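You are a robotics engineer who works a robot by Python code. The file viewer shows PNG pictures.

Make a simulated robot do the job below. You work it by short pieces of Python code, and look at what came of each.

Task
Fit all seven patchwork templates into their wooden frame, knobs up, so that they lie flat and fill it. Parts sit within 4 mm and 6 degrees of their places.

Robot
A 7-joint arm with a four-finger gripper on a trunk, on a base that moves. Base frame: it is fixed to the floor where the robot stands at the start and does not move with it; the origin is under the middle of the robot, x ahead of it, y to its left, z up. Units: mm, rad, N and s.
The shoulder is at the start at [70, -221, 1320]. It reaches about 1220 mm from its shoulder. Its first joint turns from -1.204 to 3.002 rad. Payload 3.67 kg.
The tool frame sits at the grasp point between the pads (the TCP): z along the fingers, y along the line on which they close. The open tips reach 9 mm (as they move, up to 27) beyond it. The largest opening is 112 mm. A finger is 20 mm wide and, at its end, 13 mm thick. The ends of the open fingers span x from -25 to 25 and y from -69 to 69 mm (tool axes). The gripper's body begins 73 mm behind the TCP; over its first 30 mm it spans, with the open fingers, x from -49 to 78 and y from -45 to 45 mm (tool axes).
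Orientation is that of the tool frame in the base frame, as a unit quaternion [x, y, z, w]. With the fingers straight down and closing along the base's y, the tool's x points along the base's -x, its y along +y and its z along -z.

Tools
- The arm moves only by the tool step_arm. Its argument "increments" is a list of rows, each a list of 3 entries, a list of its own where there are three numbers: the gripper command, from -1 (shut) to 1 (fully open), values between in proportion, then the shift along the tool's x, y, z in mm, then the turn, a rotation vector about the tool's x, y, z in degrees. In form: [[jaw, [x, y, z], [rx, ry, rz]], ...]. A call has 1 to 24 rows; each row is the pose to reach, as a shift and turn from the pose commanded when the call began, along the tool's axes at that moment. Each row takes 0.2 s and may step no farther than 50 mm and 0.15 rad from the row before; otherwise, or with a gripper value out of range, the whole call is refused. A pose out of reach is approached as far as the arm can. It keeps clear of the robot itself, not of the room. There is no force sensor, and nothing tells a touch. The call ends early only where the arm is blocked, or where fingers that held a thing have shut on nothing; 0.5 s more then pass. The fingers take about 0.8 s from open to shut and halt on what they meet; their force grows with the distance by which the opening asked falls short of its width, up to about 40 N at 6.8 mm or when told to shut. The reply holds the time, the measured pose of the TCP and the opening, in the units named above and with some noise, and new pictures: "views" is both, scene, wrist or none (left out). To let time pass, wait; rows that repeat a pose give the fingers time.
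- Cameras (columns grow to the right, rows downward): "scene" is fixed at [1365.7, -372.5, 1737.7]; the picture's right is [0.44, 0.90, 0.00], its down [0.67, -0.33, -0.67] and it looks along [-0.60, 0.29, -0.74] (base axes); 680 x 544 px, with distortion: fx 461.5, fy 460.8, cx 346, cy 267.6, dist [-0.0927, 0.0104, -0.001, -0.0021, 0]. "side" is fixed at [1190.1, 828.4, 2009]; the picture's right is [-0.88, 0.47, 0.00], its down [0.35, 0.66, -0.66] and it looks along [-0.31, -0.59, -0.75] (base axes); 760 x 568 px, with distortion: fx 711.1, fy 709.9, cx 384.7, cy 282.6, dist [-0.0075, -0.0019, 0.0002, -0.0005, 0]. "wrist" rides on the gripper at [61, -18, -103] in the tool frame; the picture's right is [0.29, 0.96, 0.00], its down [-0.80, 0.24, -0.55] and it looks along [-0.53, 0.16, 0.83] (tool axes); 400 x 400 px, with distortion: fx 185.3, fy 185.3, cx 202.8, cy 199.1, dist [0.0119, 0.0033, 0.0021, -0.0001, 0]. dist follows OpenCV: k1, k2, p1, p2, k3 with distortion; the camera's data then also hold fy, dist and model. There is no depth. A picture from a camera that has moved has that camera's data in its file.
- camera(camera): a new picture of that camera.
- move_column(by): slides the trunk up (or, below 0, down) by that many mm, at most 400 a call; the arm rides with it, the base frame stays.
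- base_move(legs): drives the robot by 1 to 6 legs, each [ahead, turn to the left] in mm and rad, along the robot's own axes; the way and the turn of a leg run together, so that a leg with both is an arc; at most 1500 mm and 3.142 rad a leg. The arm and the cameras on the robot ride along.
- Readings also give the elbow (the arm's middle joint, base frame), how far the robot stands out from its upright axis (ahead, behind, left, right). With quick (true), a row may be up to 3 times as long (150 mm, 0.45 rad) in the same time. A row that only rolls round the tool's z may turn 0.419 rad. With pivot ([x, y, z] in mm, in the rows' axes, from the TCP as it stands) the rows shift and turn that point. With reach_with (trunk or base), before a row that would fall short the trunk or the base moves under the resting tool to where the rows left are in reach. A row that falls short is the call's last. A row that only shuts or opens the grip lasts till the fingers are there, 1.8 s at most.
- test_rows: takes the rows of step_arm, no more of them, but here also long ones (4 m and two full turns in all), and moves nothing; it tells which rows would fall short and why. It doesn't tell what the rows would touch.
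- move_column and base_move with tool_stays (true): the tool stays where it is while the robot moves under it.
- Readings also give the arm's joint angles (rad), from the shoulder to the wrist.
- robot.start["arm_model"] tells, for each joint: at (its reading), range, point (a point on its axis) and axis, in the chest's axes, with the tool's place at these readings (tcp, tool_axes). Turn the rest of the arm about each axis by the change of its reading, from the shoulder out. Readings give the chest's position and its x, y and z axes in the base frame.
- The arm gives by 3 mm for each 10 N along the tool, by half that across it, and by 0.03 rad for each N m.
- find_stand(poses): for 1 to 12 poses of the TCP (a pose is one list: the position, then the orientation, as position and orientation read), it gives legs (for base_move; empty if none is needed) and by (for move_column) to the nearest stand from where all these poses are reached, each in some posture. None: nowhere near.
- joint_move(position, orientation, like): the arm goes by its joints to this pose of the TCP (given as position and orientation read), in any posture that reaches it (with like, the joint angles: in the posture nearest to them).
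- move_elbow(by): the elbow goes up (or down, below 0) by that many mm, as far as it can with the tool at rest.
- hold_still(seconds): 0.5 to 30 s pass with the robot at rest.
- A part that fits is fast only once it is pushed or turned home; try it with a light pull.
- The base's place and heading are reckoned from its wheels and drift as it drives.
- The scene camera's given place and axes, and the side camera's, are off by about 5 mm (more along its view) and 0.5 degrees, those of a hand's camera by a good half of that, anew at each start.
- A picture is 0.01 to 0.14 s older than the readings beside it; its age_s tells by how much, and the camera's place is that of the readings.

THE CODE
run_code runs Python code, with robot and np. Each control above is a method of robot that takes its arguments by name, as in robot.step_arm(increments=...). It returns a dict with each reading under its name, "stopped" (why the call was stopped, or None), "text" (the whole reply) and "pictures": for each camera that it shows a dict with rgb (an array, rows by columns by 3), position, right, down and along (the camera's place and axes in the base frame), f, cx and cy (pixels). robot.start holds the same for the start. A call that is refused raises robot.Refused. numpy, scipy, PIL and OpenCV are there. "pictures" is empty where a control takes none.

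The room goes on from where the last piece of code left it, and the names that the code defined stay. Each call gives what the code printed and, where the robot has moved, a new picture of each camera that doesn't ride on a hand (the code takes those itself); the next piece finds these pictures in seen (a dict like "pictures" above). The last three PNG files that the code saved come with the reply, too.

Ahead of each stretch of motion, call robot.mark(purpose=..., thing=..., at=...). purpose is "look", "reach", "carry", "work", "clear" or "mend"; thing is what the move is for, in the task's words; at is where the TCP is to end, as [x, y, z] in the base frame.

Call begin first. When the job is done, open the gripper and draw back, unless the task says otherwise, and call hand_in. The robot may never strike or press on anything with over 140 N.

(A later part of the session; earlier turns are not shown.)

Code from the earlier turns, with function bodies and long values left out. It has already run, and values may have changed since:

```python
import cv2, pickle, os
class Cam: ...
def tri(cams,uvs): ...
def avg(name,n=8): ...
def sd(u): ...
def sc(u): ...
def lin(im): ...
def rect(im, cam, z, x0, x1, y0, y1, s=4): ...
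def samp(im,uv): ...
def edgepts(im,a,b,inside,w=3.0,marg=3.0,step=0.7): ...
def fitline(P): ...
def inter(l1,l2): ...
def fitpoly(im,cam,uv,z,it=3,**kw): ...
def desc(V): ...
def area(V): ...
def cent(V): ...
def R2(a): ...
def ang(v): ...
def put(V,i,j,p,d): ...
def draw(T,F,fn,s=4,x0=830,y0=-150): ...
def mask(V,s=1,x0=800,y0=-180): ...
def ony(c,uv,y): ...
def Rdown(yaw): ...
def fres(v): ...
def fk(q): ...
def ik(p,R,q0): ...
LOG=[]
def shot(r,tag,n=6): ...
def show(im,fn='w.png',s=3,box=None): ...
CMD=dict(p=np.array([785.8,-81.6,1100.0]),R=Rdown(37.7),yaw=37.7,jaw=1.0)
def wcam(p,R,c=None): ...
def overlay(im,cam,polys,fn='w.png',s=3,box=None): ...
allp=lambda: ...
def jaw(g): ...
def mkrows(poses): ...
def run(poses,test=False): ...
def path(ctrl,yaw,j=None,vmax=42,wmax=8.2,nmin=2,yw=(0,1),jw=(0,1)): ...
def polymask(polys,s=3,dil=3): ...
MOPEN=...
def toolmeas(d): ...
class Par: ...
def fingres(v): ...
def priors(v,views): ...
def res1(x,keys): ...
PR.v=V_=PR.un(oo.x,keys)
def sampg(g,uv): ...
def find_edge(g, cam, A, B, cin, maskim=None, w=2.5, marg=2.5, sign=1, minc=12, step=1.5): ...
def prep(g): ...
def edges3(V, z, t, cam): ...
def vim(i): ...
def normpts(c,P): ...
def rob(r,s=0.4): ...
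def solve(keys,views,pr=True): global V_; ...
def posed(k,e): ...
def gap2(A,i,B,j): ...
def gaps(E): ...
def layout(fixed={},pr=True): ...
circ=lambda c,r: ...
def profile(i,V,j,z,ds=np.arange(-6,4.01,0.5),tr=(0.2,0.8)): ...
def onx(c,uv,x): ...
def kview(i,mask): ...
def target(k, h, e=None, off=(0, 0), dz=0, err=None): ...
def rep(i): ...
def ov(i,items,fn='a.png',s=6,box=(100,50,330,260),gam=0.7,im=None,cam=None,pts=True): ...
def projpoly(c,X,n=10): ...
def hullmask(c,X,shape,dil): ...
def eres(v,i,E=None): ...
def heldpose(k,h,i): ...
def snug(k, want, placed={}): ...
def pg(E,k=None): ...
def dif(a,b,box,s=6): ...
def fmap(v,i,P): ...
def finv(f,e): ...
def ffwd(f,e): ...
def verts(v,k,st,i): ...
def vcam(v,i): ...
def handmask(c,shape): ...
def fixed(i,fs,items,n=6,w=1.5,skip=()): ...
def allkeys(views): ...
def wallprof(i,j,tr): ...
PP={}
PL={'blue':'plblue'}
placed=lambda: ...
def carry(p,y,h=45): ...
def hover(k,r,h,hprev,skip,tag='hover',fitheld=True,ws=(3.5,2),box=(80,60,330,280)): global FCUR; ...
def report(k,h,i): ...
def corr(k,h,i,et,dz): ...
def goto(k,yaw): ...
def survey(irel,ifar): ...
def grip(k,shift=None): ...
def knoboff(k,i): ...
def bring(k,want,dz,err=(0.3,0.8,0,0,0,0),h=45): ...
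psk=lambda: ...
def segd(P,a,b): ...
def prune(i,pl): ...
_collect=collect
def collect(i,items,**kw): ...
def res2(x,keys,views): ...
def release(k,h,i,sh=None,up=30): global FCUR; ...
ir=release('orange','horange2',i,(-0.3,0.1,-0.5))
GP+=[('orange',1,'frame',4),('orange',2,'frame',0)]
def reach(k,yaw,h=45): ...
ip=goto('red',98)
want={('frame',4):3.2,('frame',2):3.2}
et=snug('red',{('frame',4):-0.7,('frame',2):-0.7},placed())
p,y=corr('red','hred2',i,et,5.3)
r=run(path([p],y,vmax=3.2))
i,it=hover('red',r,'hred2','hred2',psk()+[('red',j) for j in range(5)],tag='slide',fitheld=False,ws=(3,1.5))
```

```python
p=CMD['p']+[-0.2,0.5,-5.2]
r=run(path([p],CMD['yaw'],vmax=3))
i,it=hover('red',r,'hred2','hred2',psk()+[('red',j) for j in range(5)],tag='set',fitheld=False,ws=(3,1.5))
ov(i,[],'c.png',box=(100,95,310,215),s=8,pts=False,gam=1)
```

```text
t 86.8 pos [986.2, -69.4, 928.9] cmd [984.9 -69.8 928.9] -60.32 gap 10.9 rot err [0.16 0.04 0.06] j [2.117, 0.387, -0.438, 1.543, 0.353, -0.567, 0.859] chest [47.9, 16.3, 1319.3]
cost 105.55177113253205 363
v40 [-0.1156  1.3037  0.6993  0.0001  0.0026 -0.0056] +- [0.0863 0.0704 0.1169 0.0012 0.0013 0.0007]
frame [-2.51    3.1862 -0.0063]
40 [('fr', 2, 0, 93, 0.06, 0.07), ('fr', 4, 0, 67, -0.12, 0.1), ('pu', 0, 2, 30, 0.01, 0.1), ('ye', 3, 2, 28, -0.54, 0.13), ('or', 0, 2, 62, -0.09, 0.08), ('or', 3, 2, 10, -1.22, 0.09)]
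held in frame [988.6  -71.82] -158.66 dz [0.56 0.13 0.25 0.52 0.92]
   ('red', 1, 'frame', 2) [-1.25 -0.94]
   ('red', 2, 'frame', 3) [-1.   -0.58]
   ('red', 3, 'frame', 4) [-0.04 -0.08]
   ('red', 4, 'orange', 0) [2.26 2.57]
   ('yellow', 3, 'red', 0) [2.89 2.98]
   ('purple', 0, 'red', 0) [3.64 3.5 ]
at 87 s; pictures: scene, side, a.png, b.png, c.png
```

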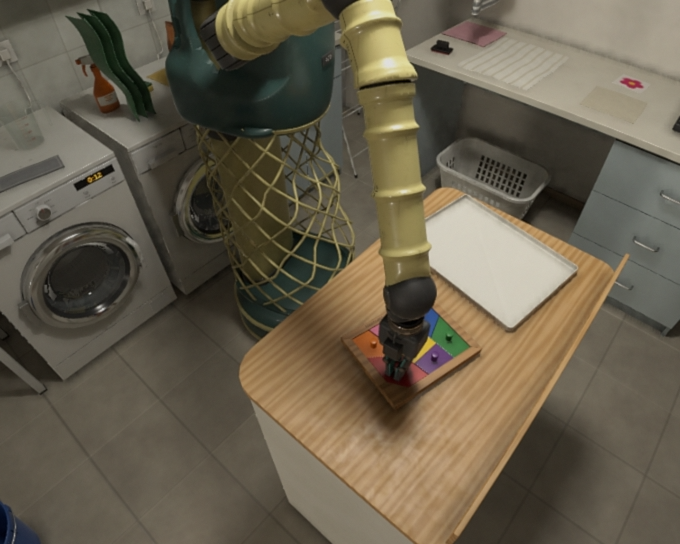

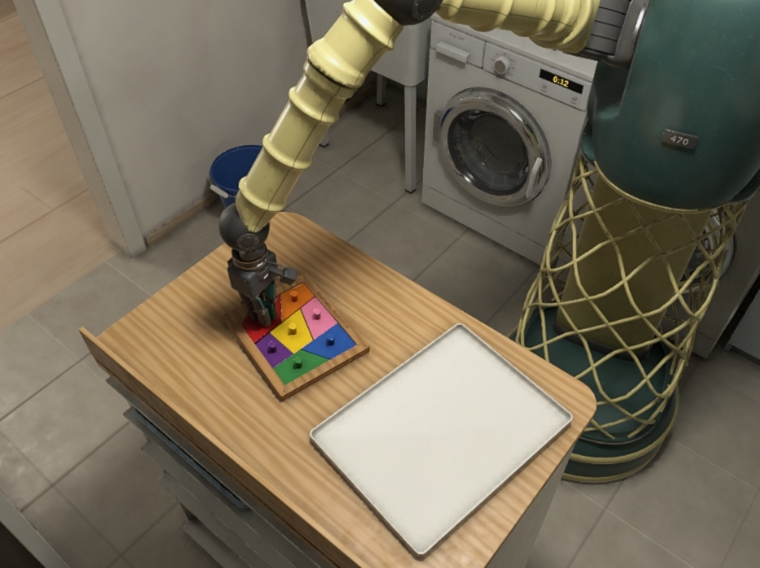

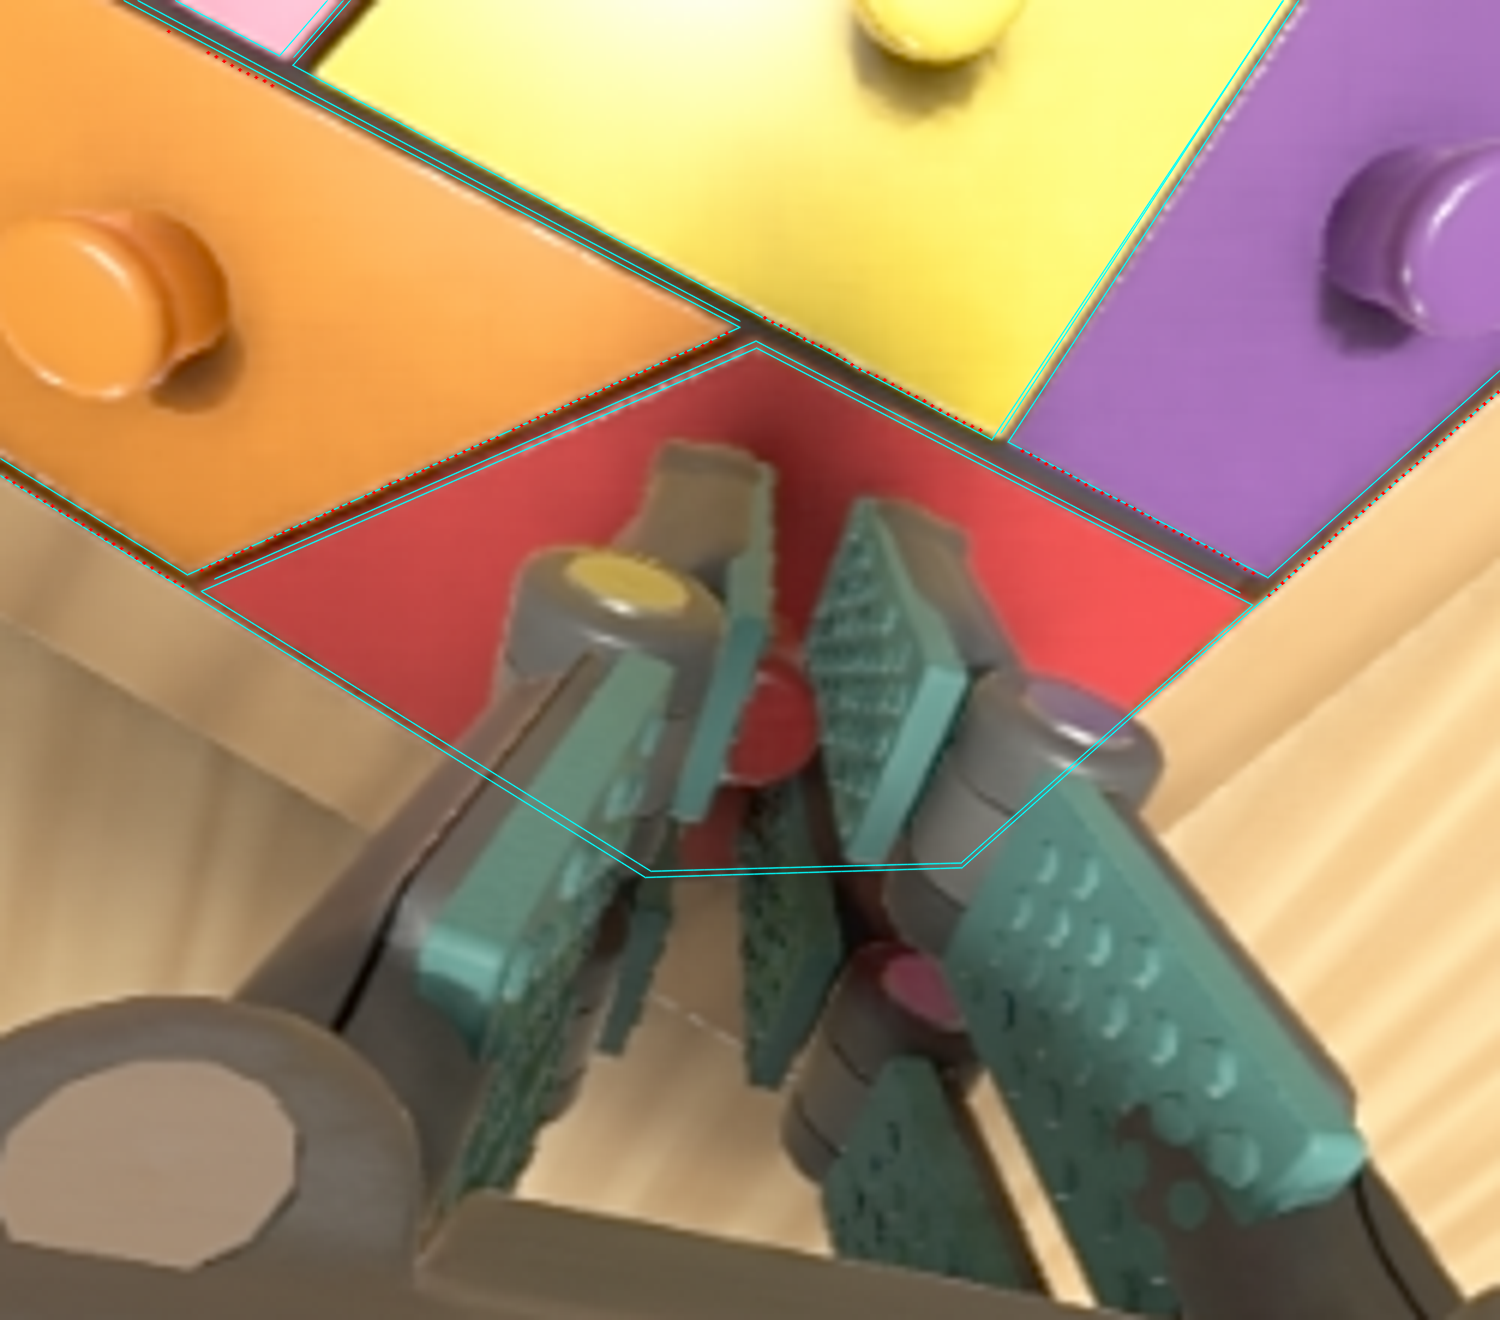

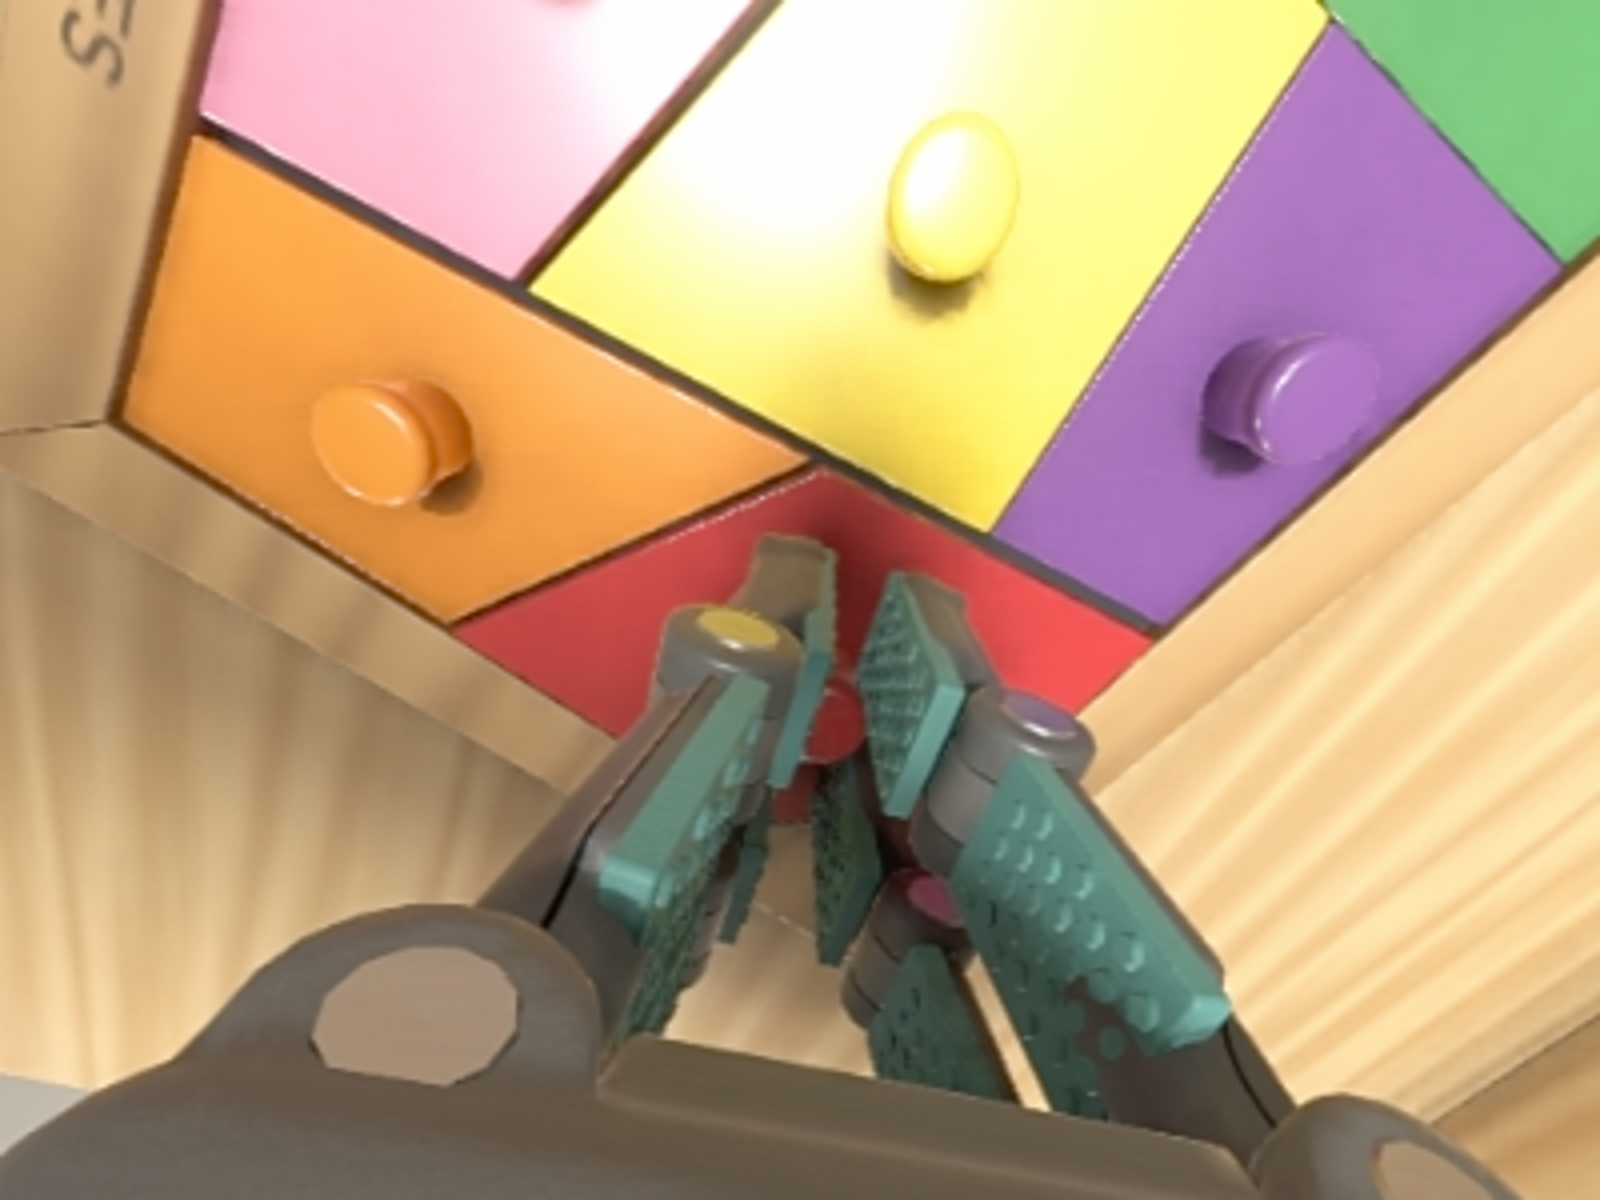

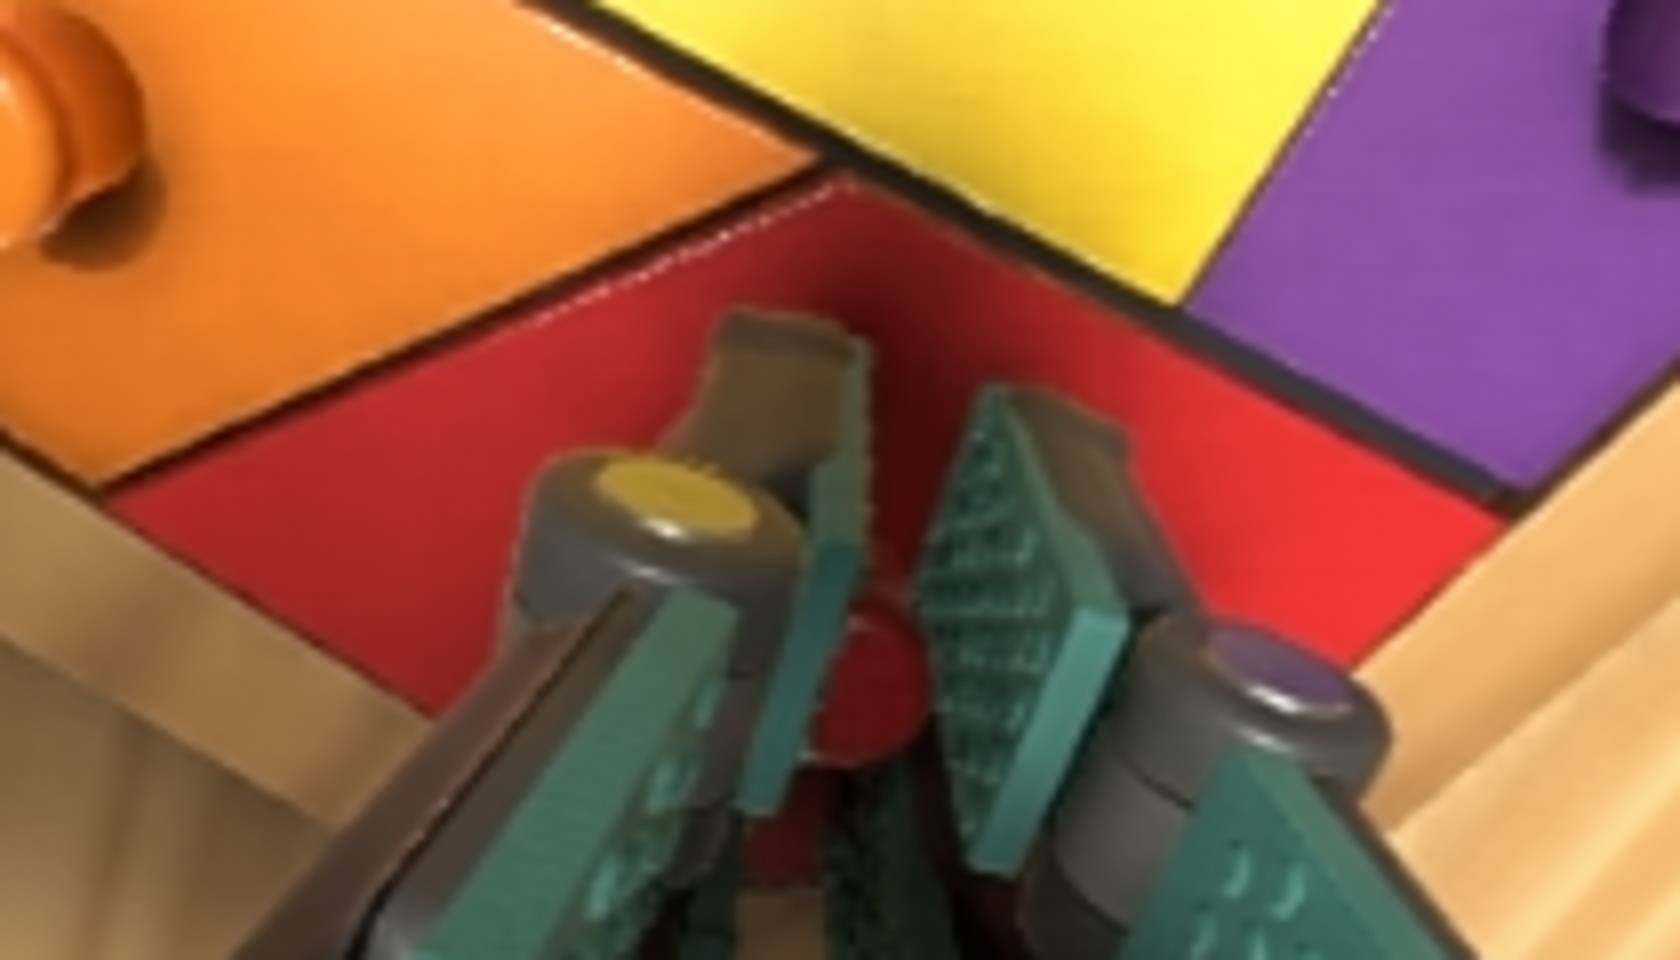

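```python
new=avg('wrist',12)[0]; dif(new,LOG[40]['im'],(0,0,400,300),3).save('b.png'); LOG[40]['im']=new
it=[('red','hred2'),('frame','tray')]+list(PL.items())
for f in ['f38','f39','f40']: V_[f]=V_['f35'].copy()
for s in PL.values(): PP[s]=(V_[s].copy(),np.array([.5,.5,.005]))
sk=psk()+[('red',j) for j in range(5)]+[('pink',2),('yellow',1),('purple',2),('blue',3),('green',2),('yellow',2),('purple',1)]
for w in (3,2,1.5):
    for v_ in (38,39,40): _collect(v_,it,w=w,skip=sk,hd=1)
    solve(['v38','v39','v40']+list(PL.values()),[38,39,40],w<2)
for v_ in (38,39,40): rep(v_); report('red','hred2',v_)
pg(placed())
ov(40,it,box=(0,0,400,260),s=4)
```

```text
cost 94.83499703609327 2013
v38 [-0.1091  0.5872 -0.4177  0.0002  0.0014 -0.004 ] +- [0.0952 0.1223 0.101  0.001  0.0012 0.0008]
v39 [-1.5323  1.9939  0.2292  0.0037  0.0034 -0.0024] +- [0.0857 0.1089 0.1134 0.0011 0.0013 0.0007]
v40 [-0.4014  1.7858  1.336   0.0026  0.002  -0.0001] +- [0.0816 0.1072 0.1092 0.0011 0.0012 0.0007]
plblue [893.1594  46.6074  -1.2885] +- [0.1922 0.1545 0.0031]
plgreen [969.2943  66.047   -2.5775] +- [0.1914 0.1372 0.0027]
plpink [889.8632 -23.0379   0.1865] +- [0.0651 0.0636 0.0014]
plpurple [997.9654  11.6436   1.3377] +- [0.1871 0.121  0.0027]
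plyellow [947.4533 -11.1771  -0.4513] +- [0.0709 0.0716 0.0012]
plorange [911.6548 -89.2274   1.4754] +- [0.0782 0.0691 0.0011]
38 [('fr', 0, 0, 74, -0.1, 0.12), ('fr', 2, 0, 108, 0.04, 0.06), ('fr', 4, 0, 88, 0.04, 0.09), ('pi', 0, 2, 53, -0.07, 0.09), ('pi', 3, 2, 66, -0.07, 0.12), ('ye', 0, 2, 69, 0.03, 0.08), ('ye', 3, 2, 47, -0.01, 0.08), ('or', 3, 2, 105, -0.07, 0.1)]
held in frame [983.67 -69.14] -158.79 dz [5.22 4.86 4.99 5.22 5.55]
   ('red', 1, 'frame', 2) [3.16 3.6 ]
   ('red', 2, 'frame', 3) [4.4  4.92]
   ('red', 3, 'frame', 4) [3.27 3.38]
   ('red', 4, 'orange', 0) [-3.07 -2.38]
   ('yellow', 3, 'red', 0) [-0.69 -0.75]
   ('purple', 0, 'red', 0) [-0.11 -0.3 ]
39 [('fr', 2, 0, 95, 0.05, 0.06), ('fr', 4, 0, 62, 0.05, 0.14), ('pi', 0, 2, 55, 0.03, 0.09), ('pi', 3, 2, 58, 0.03, 0.1), ('pu', 0, 2, 29, -0.07, 0.16), ('ye', 0, 2, 61, -0.02, 0.05), ('ye', 3, 2, 81, -0.02, 0.16), ('or', 0, 2, 61, -0.17, 0.11), ('or', 3, 2, 110, -0.04, 0.08)]
held in frame [987.12 -71.79] -158.69 dz [5.4  5.   4.94 5.11 5.54]
   ('red', 1, 'frame', 2) [0.19 0.53]
   ('red', 2, 'frame', 3) [0.12 0.56]
   ('red', 3, 'frame', 4) [0.19 0.18]
   ('red', 4, 'orange', 0) [1.2  1.76]
   ('yellow', 3, 'red', 0) [2.98 2.98]
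   ('purple', 0, 'red', 0) [3.51 3.37]
40 [('fr', 2, 0, 93, -0.01, 0.07), ('fr', 4, 0, 84, -0.01, 0.1), ('pi', 0, 2, 58, 0.03, 0.08), ('pi', 3, 2, 56, 0.03, 0.08), ('pu', 0, 2, 29, 0.03, 0.09), ('ye', 0, 2, 59, -0.02, 0.06), ('ye', 3, 2, 84, -0.02, 0.13), ('or', 0, 2, 64, -0.07, 0.07), ('or', 3, 2, 115, -0.07, 0.14)]
held in frame [988.09 -71.53] -158.56 dz [1.25 0.91 0.91 1.08 1.42]
   ('red', 1, 'frame', 2) [-0.71 -0.49]
   ('red', 2, 'frame', 3) [-0.38 -0.04]
   ('red', 3, 'frame', 4) [0.33 0.16]
   ('red', 4, 'orange', 0) [2.16 2.55]
   ('yellow', 3, 'red', 0) [3.04 3.12]
   ('purple', 0, 'red', 0) [3.49 3.43]
   ('orange', 1, 'frame', 4) [-0.27 -0.65]
   ('orange', 2, 'frame', 0) [-0.58 -1.08]
   ('pink', 1, 'frame', 0) [-0.11  0.08]
   ('blue', 0, 'frame', 0) [0.06 0.1 ]
   ('blue', 1, 'frame', 1) [-0.02 -0.05]
   ('green', 0, 'frame', 1) [-0.59 -0.35]
   ('green', 1, 'frame', 2) [0.12 0.24]
   ('purple', 3, 'frame', 2) [0.1  0.15]
   ('blue', 2, 'green', 3) [2.74 2.21]
   ('pink', 0, 'orange', 3) [2.87 2.72]
   ('yellow', 3, 'orange', 3) [2.78 2.87]
   ('pink', 2, 'blue', 3) [-0.04 -0.08]
   ('yellow', 1, 'blue', 3) [-0.67 -0.56]
   ('yellow', 1, 'green', 2) [-0.54 -0.55]
   ('purple', 2, 'green', 2) [0.01 0.18]
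   ('pink', 3, 'yellow', 0) [2.63 2.47]
   ('yellow', 2, 'purple', 1) [-0.12  0.49]
at 87 s; pictures: b.png, a.png
```

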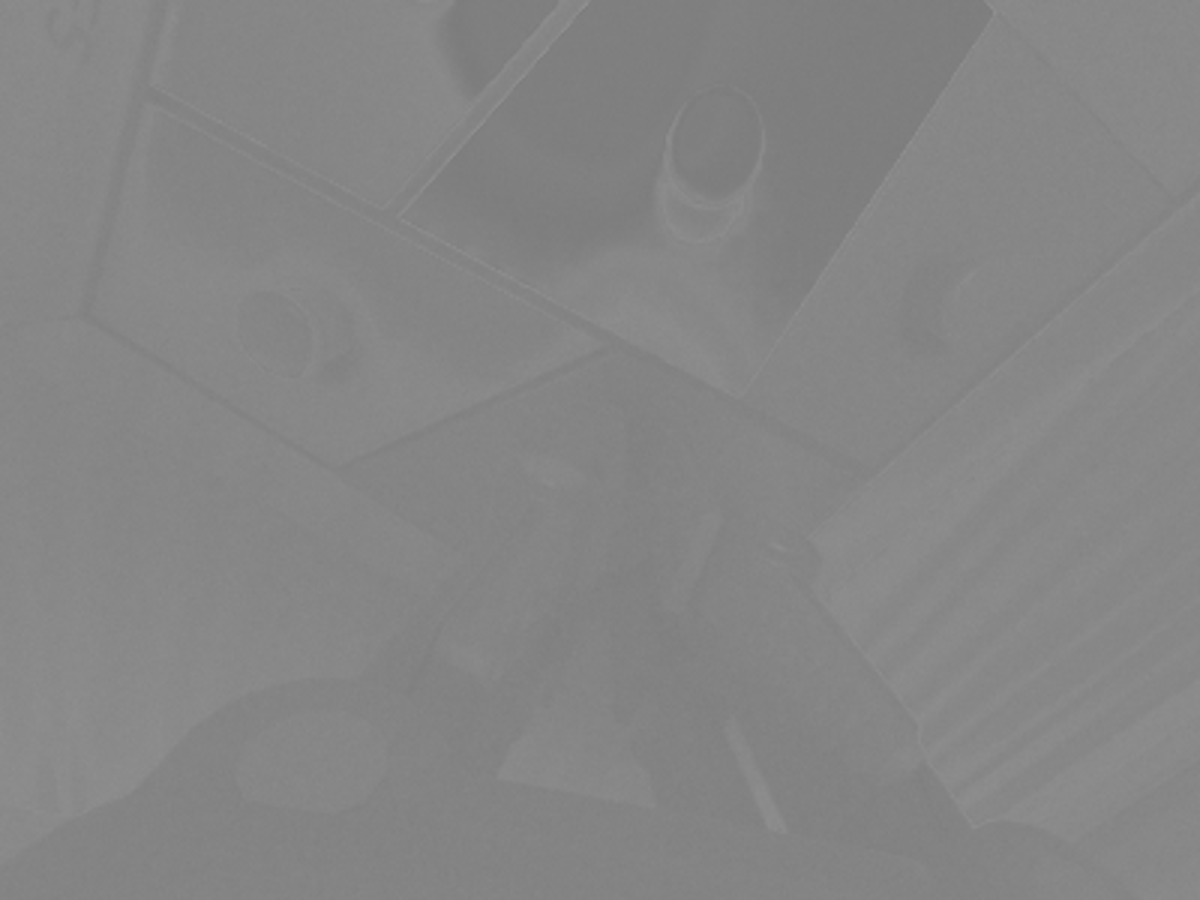

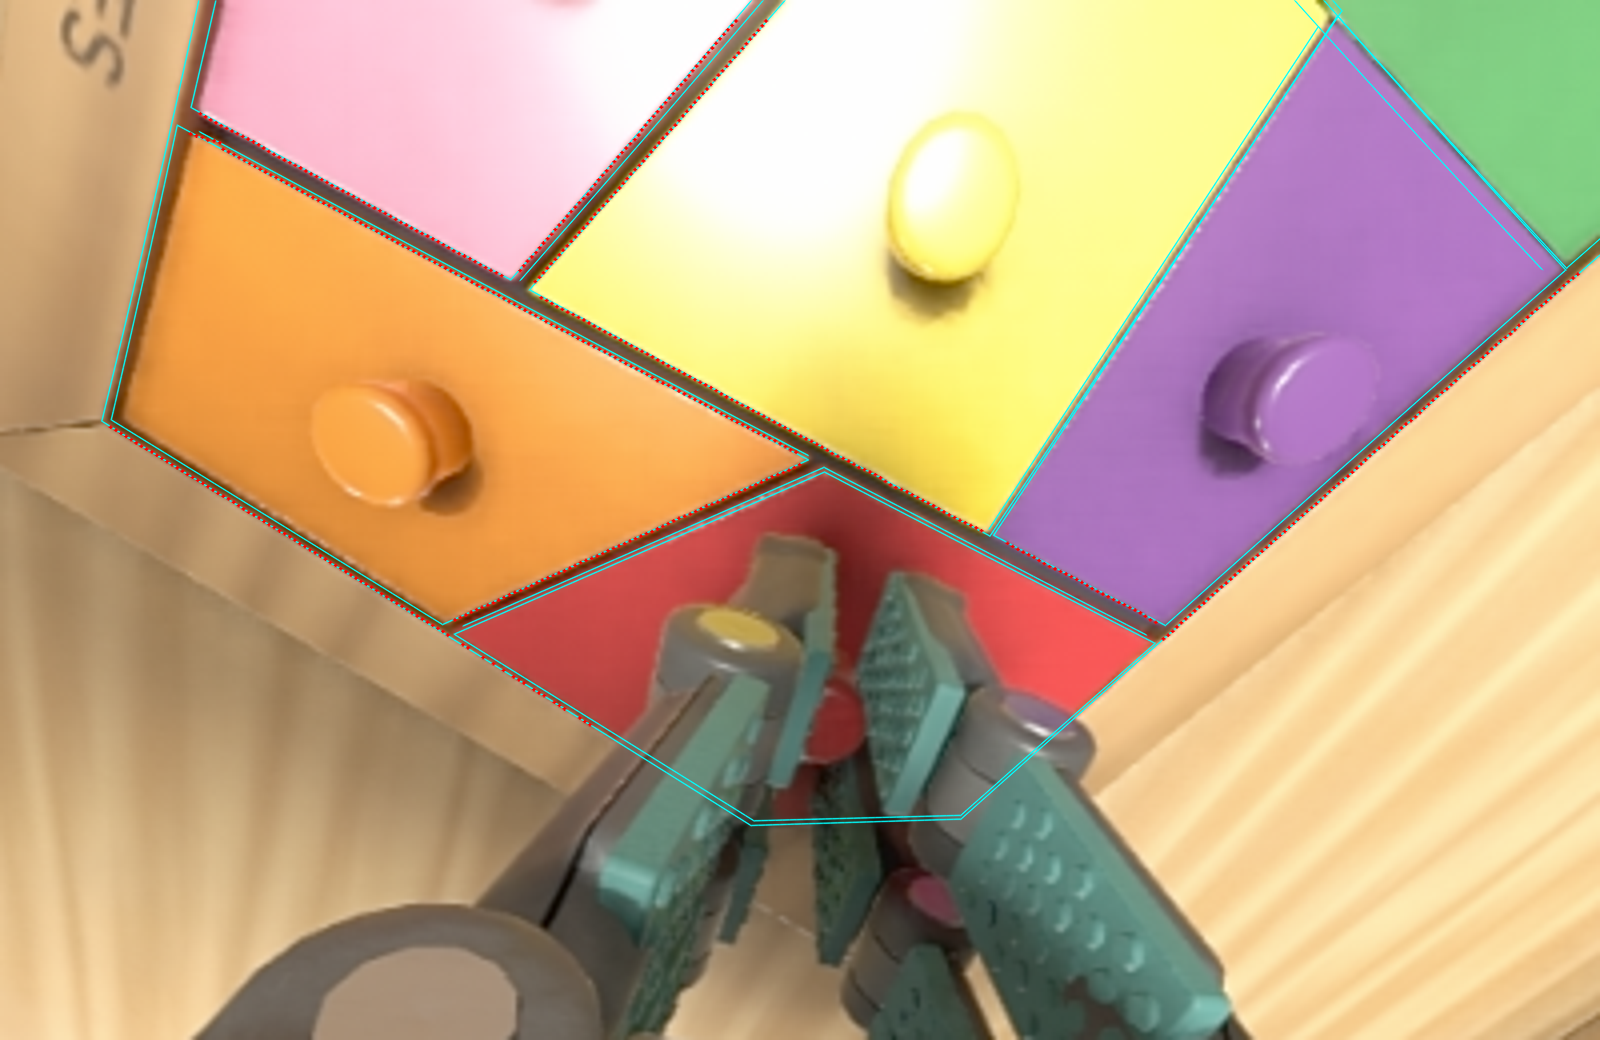

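```python
print(CMD)
r=robot.camera(camera='wrist')
print(r['text'][:1200])
from PIL import Image
Image.fromarray(r['pictures']['wrist']['rgb']).resize((1000,1000),Image.LANCZOS).save('w.png')
```

```text
{'p': array([984.92758184, -69.76441051, 928.91642025]), 'R': Rotation.from_matrix(array([[-0.4951474 ,  0.86880899,  0.        ],
                            [ 0.86880899,  0.4951474 ,  0.        ],
                            [ 0.        ,  0.        , -1.        ]])), 'yaw': -60.32052960929256, 'jaw': -1.0}
taken
at 87 s; pictures: w.png
```

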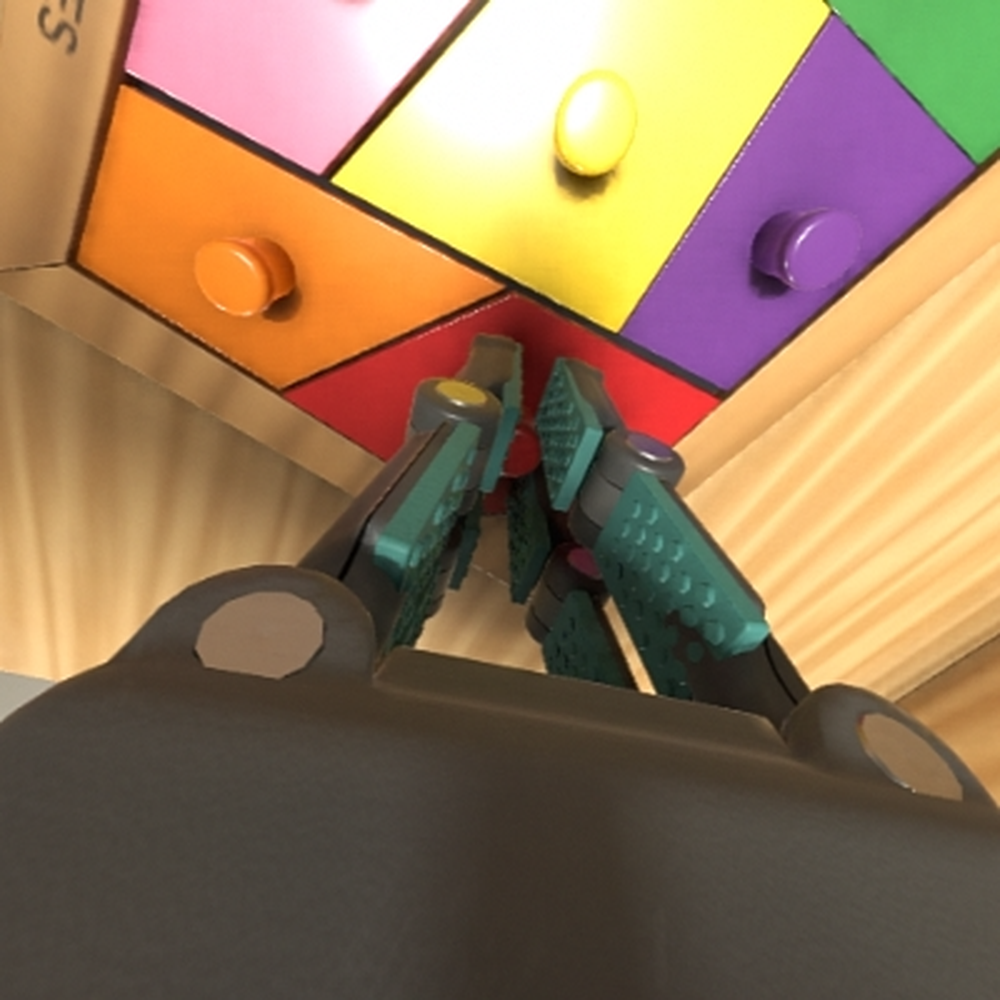

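```python
ir=release('red','hred2',40,(-0.5,0.8,-0.7))
print(ir)
show(LOG[ir]['im'],'w.png',2.5)
```

```text
t 89.2 pos [984.0, -67.2, 960.2] cmd [984.4 -69.  958.2] -60.32 gap 33.4 rot err [0.31 0.08 0.06] j [2.166, 0.37, -0.463, 1.566, 0.347, -0.595, 0.862] chest [48.0, 16.3, 1319.4]
41
Traceback (most recent call last):
  File "code58", line 3, in <module>
    show(LOG[ir]['im'],'w.png',2.5)
    ~~~~^^^^^^^^^^^^^^^^^^^^^^^^^^^
  File "code7", line 12, in show
    I.resize((I.width*s,I.height*s),Image.BICUBIC).save(fn)
    ~~~~~~~~^^^^^^^^^^^^^^^^^^^^^^^^^^^^^^^^^^^^^^
TypeError: 'float' object cannot be interpreted as an integer
at 89 s; pictures: scene, side
```

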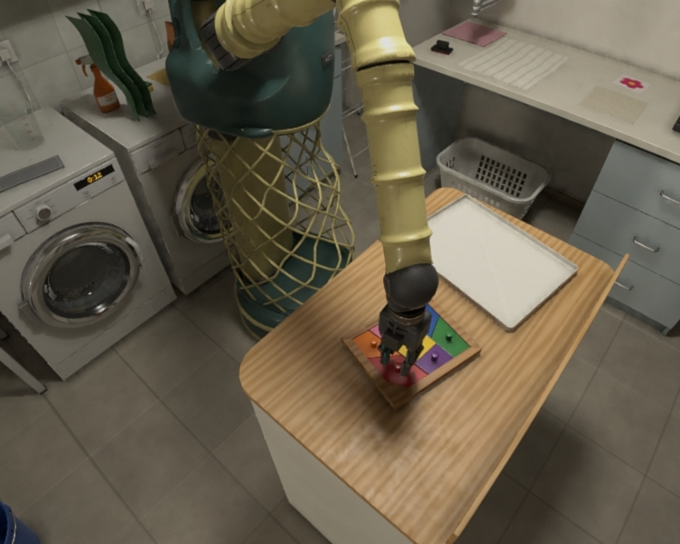

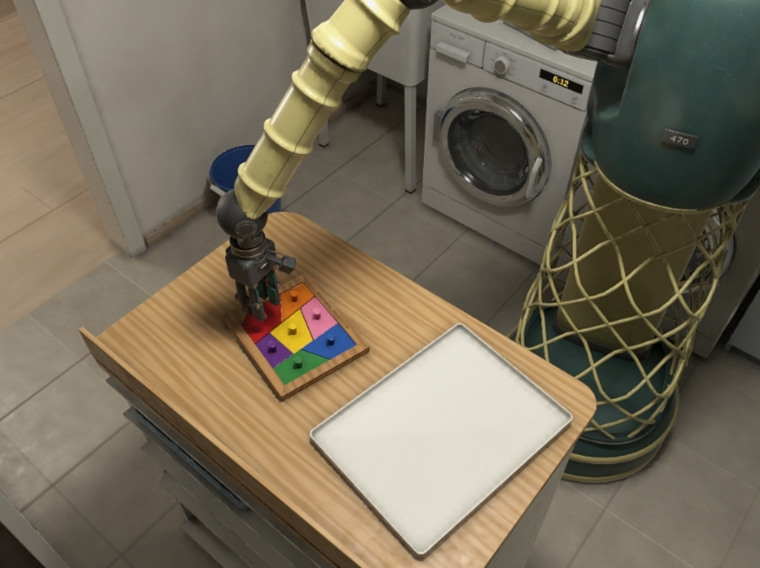

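```python
show(LOG[ir]['im'],'w.png',3)
```

```text
at 89 s; pictures: w.png
```

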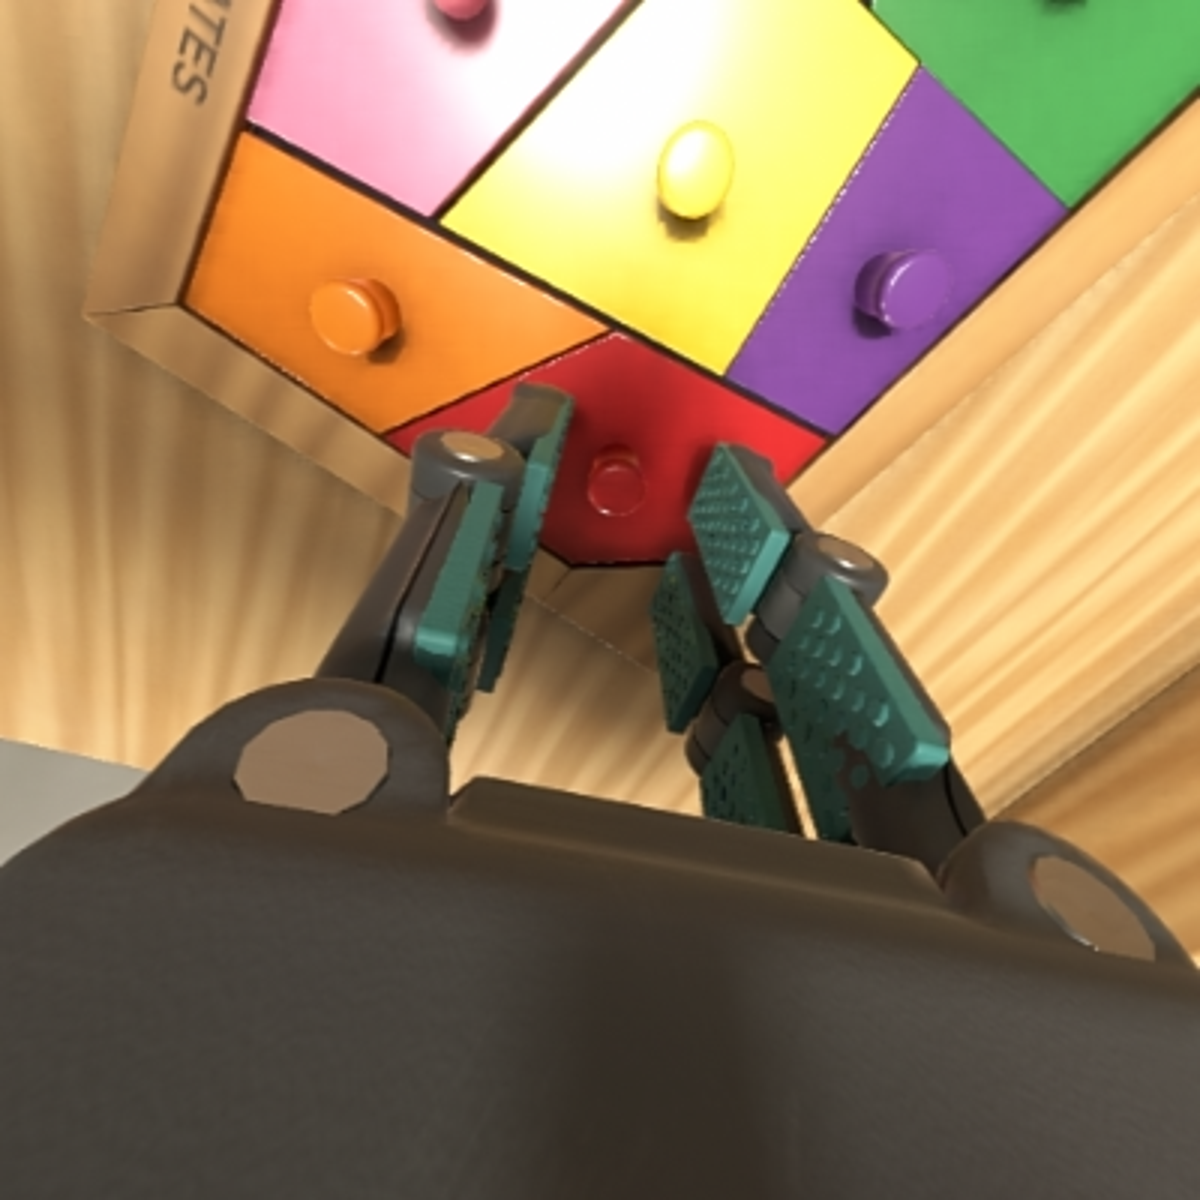

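```python
P=path([(980,-62,1030),(915,-5,1070)],CMD['yaw'],1.0,jw=(0.15,0.9))
print(run(P,True)['text'][:300])
robot.mark(purpose='clear',thing='patchwork templates in their wooden frame',at=[915,-5,1070])
r=run(P)
d=shot(r,'final',12); i=len(LOG)-1; kview(i,MOPEN); print(i)
show(d['im'],'w.png',4,(0,0,400,300))
a=avg('side',12); b=avg('scene',12)
print(type(a))
ga=lambda x: x['im'] if isinstance(x,dict) else (x[0] if isinstance(x,tuple) else x)
show(ga(a),'s1.png',6,(200,260,390,410)); show(ga(b),'s2.png',6,(325,280,495,420))
```

```text
every row is in reach
t 90.7 pos [914.4, -4.1, 1070.9] cmd [ 915.   -5. 1070.] -60.32 gap 112.0 rot err [-0.1   0.06 -0.09] j [2.372, 0.187, -0.49, 1.782, 0.361, -0.627, 0.932] chest [48.4, 16.6, 1319.3]
42
<class 'tuple'>
at 91 s; pictures: scene, side, w.png, s1.png, s2.png
```

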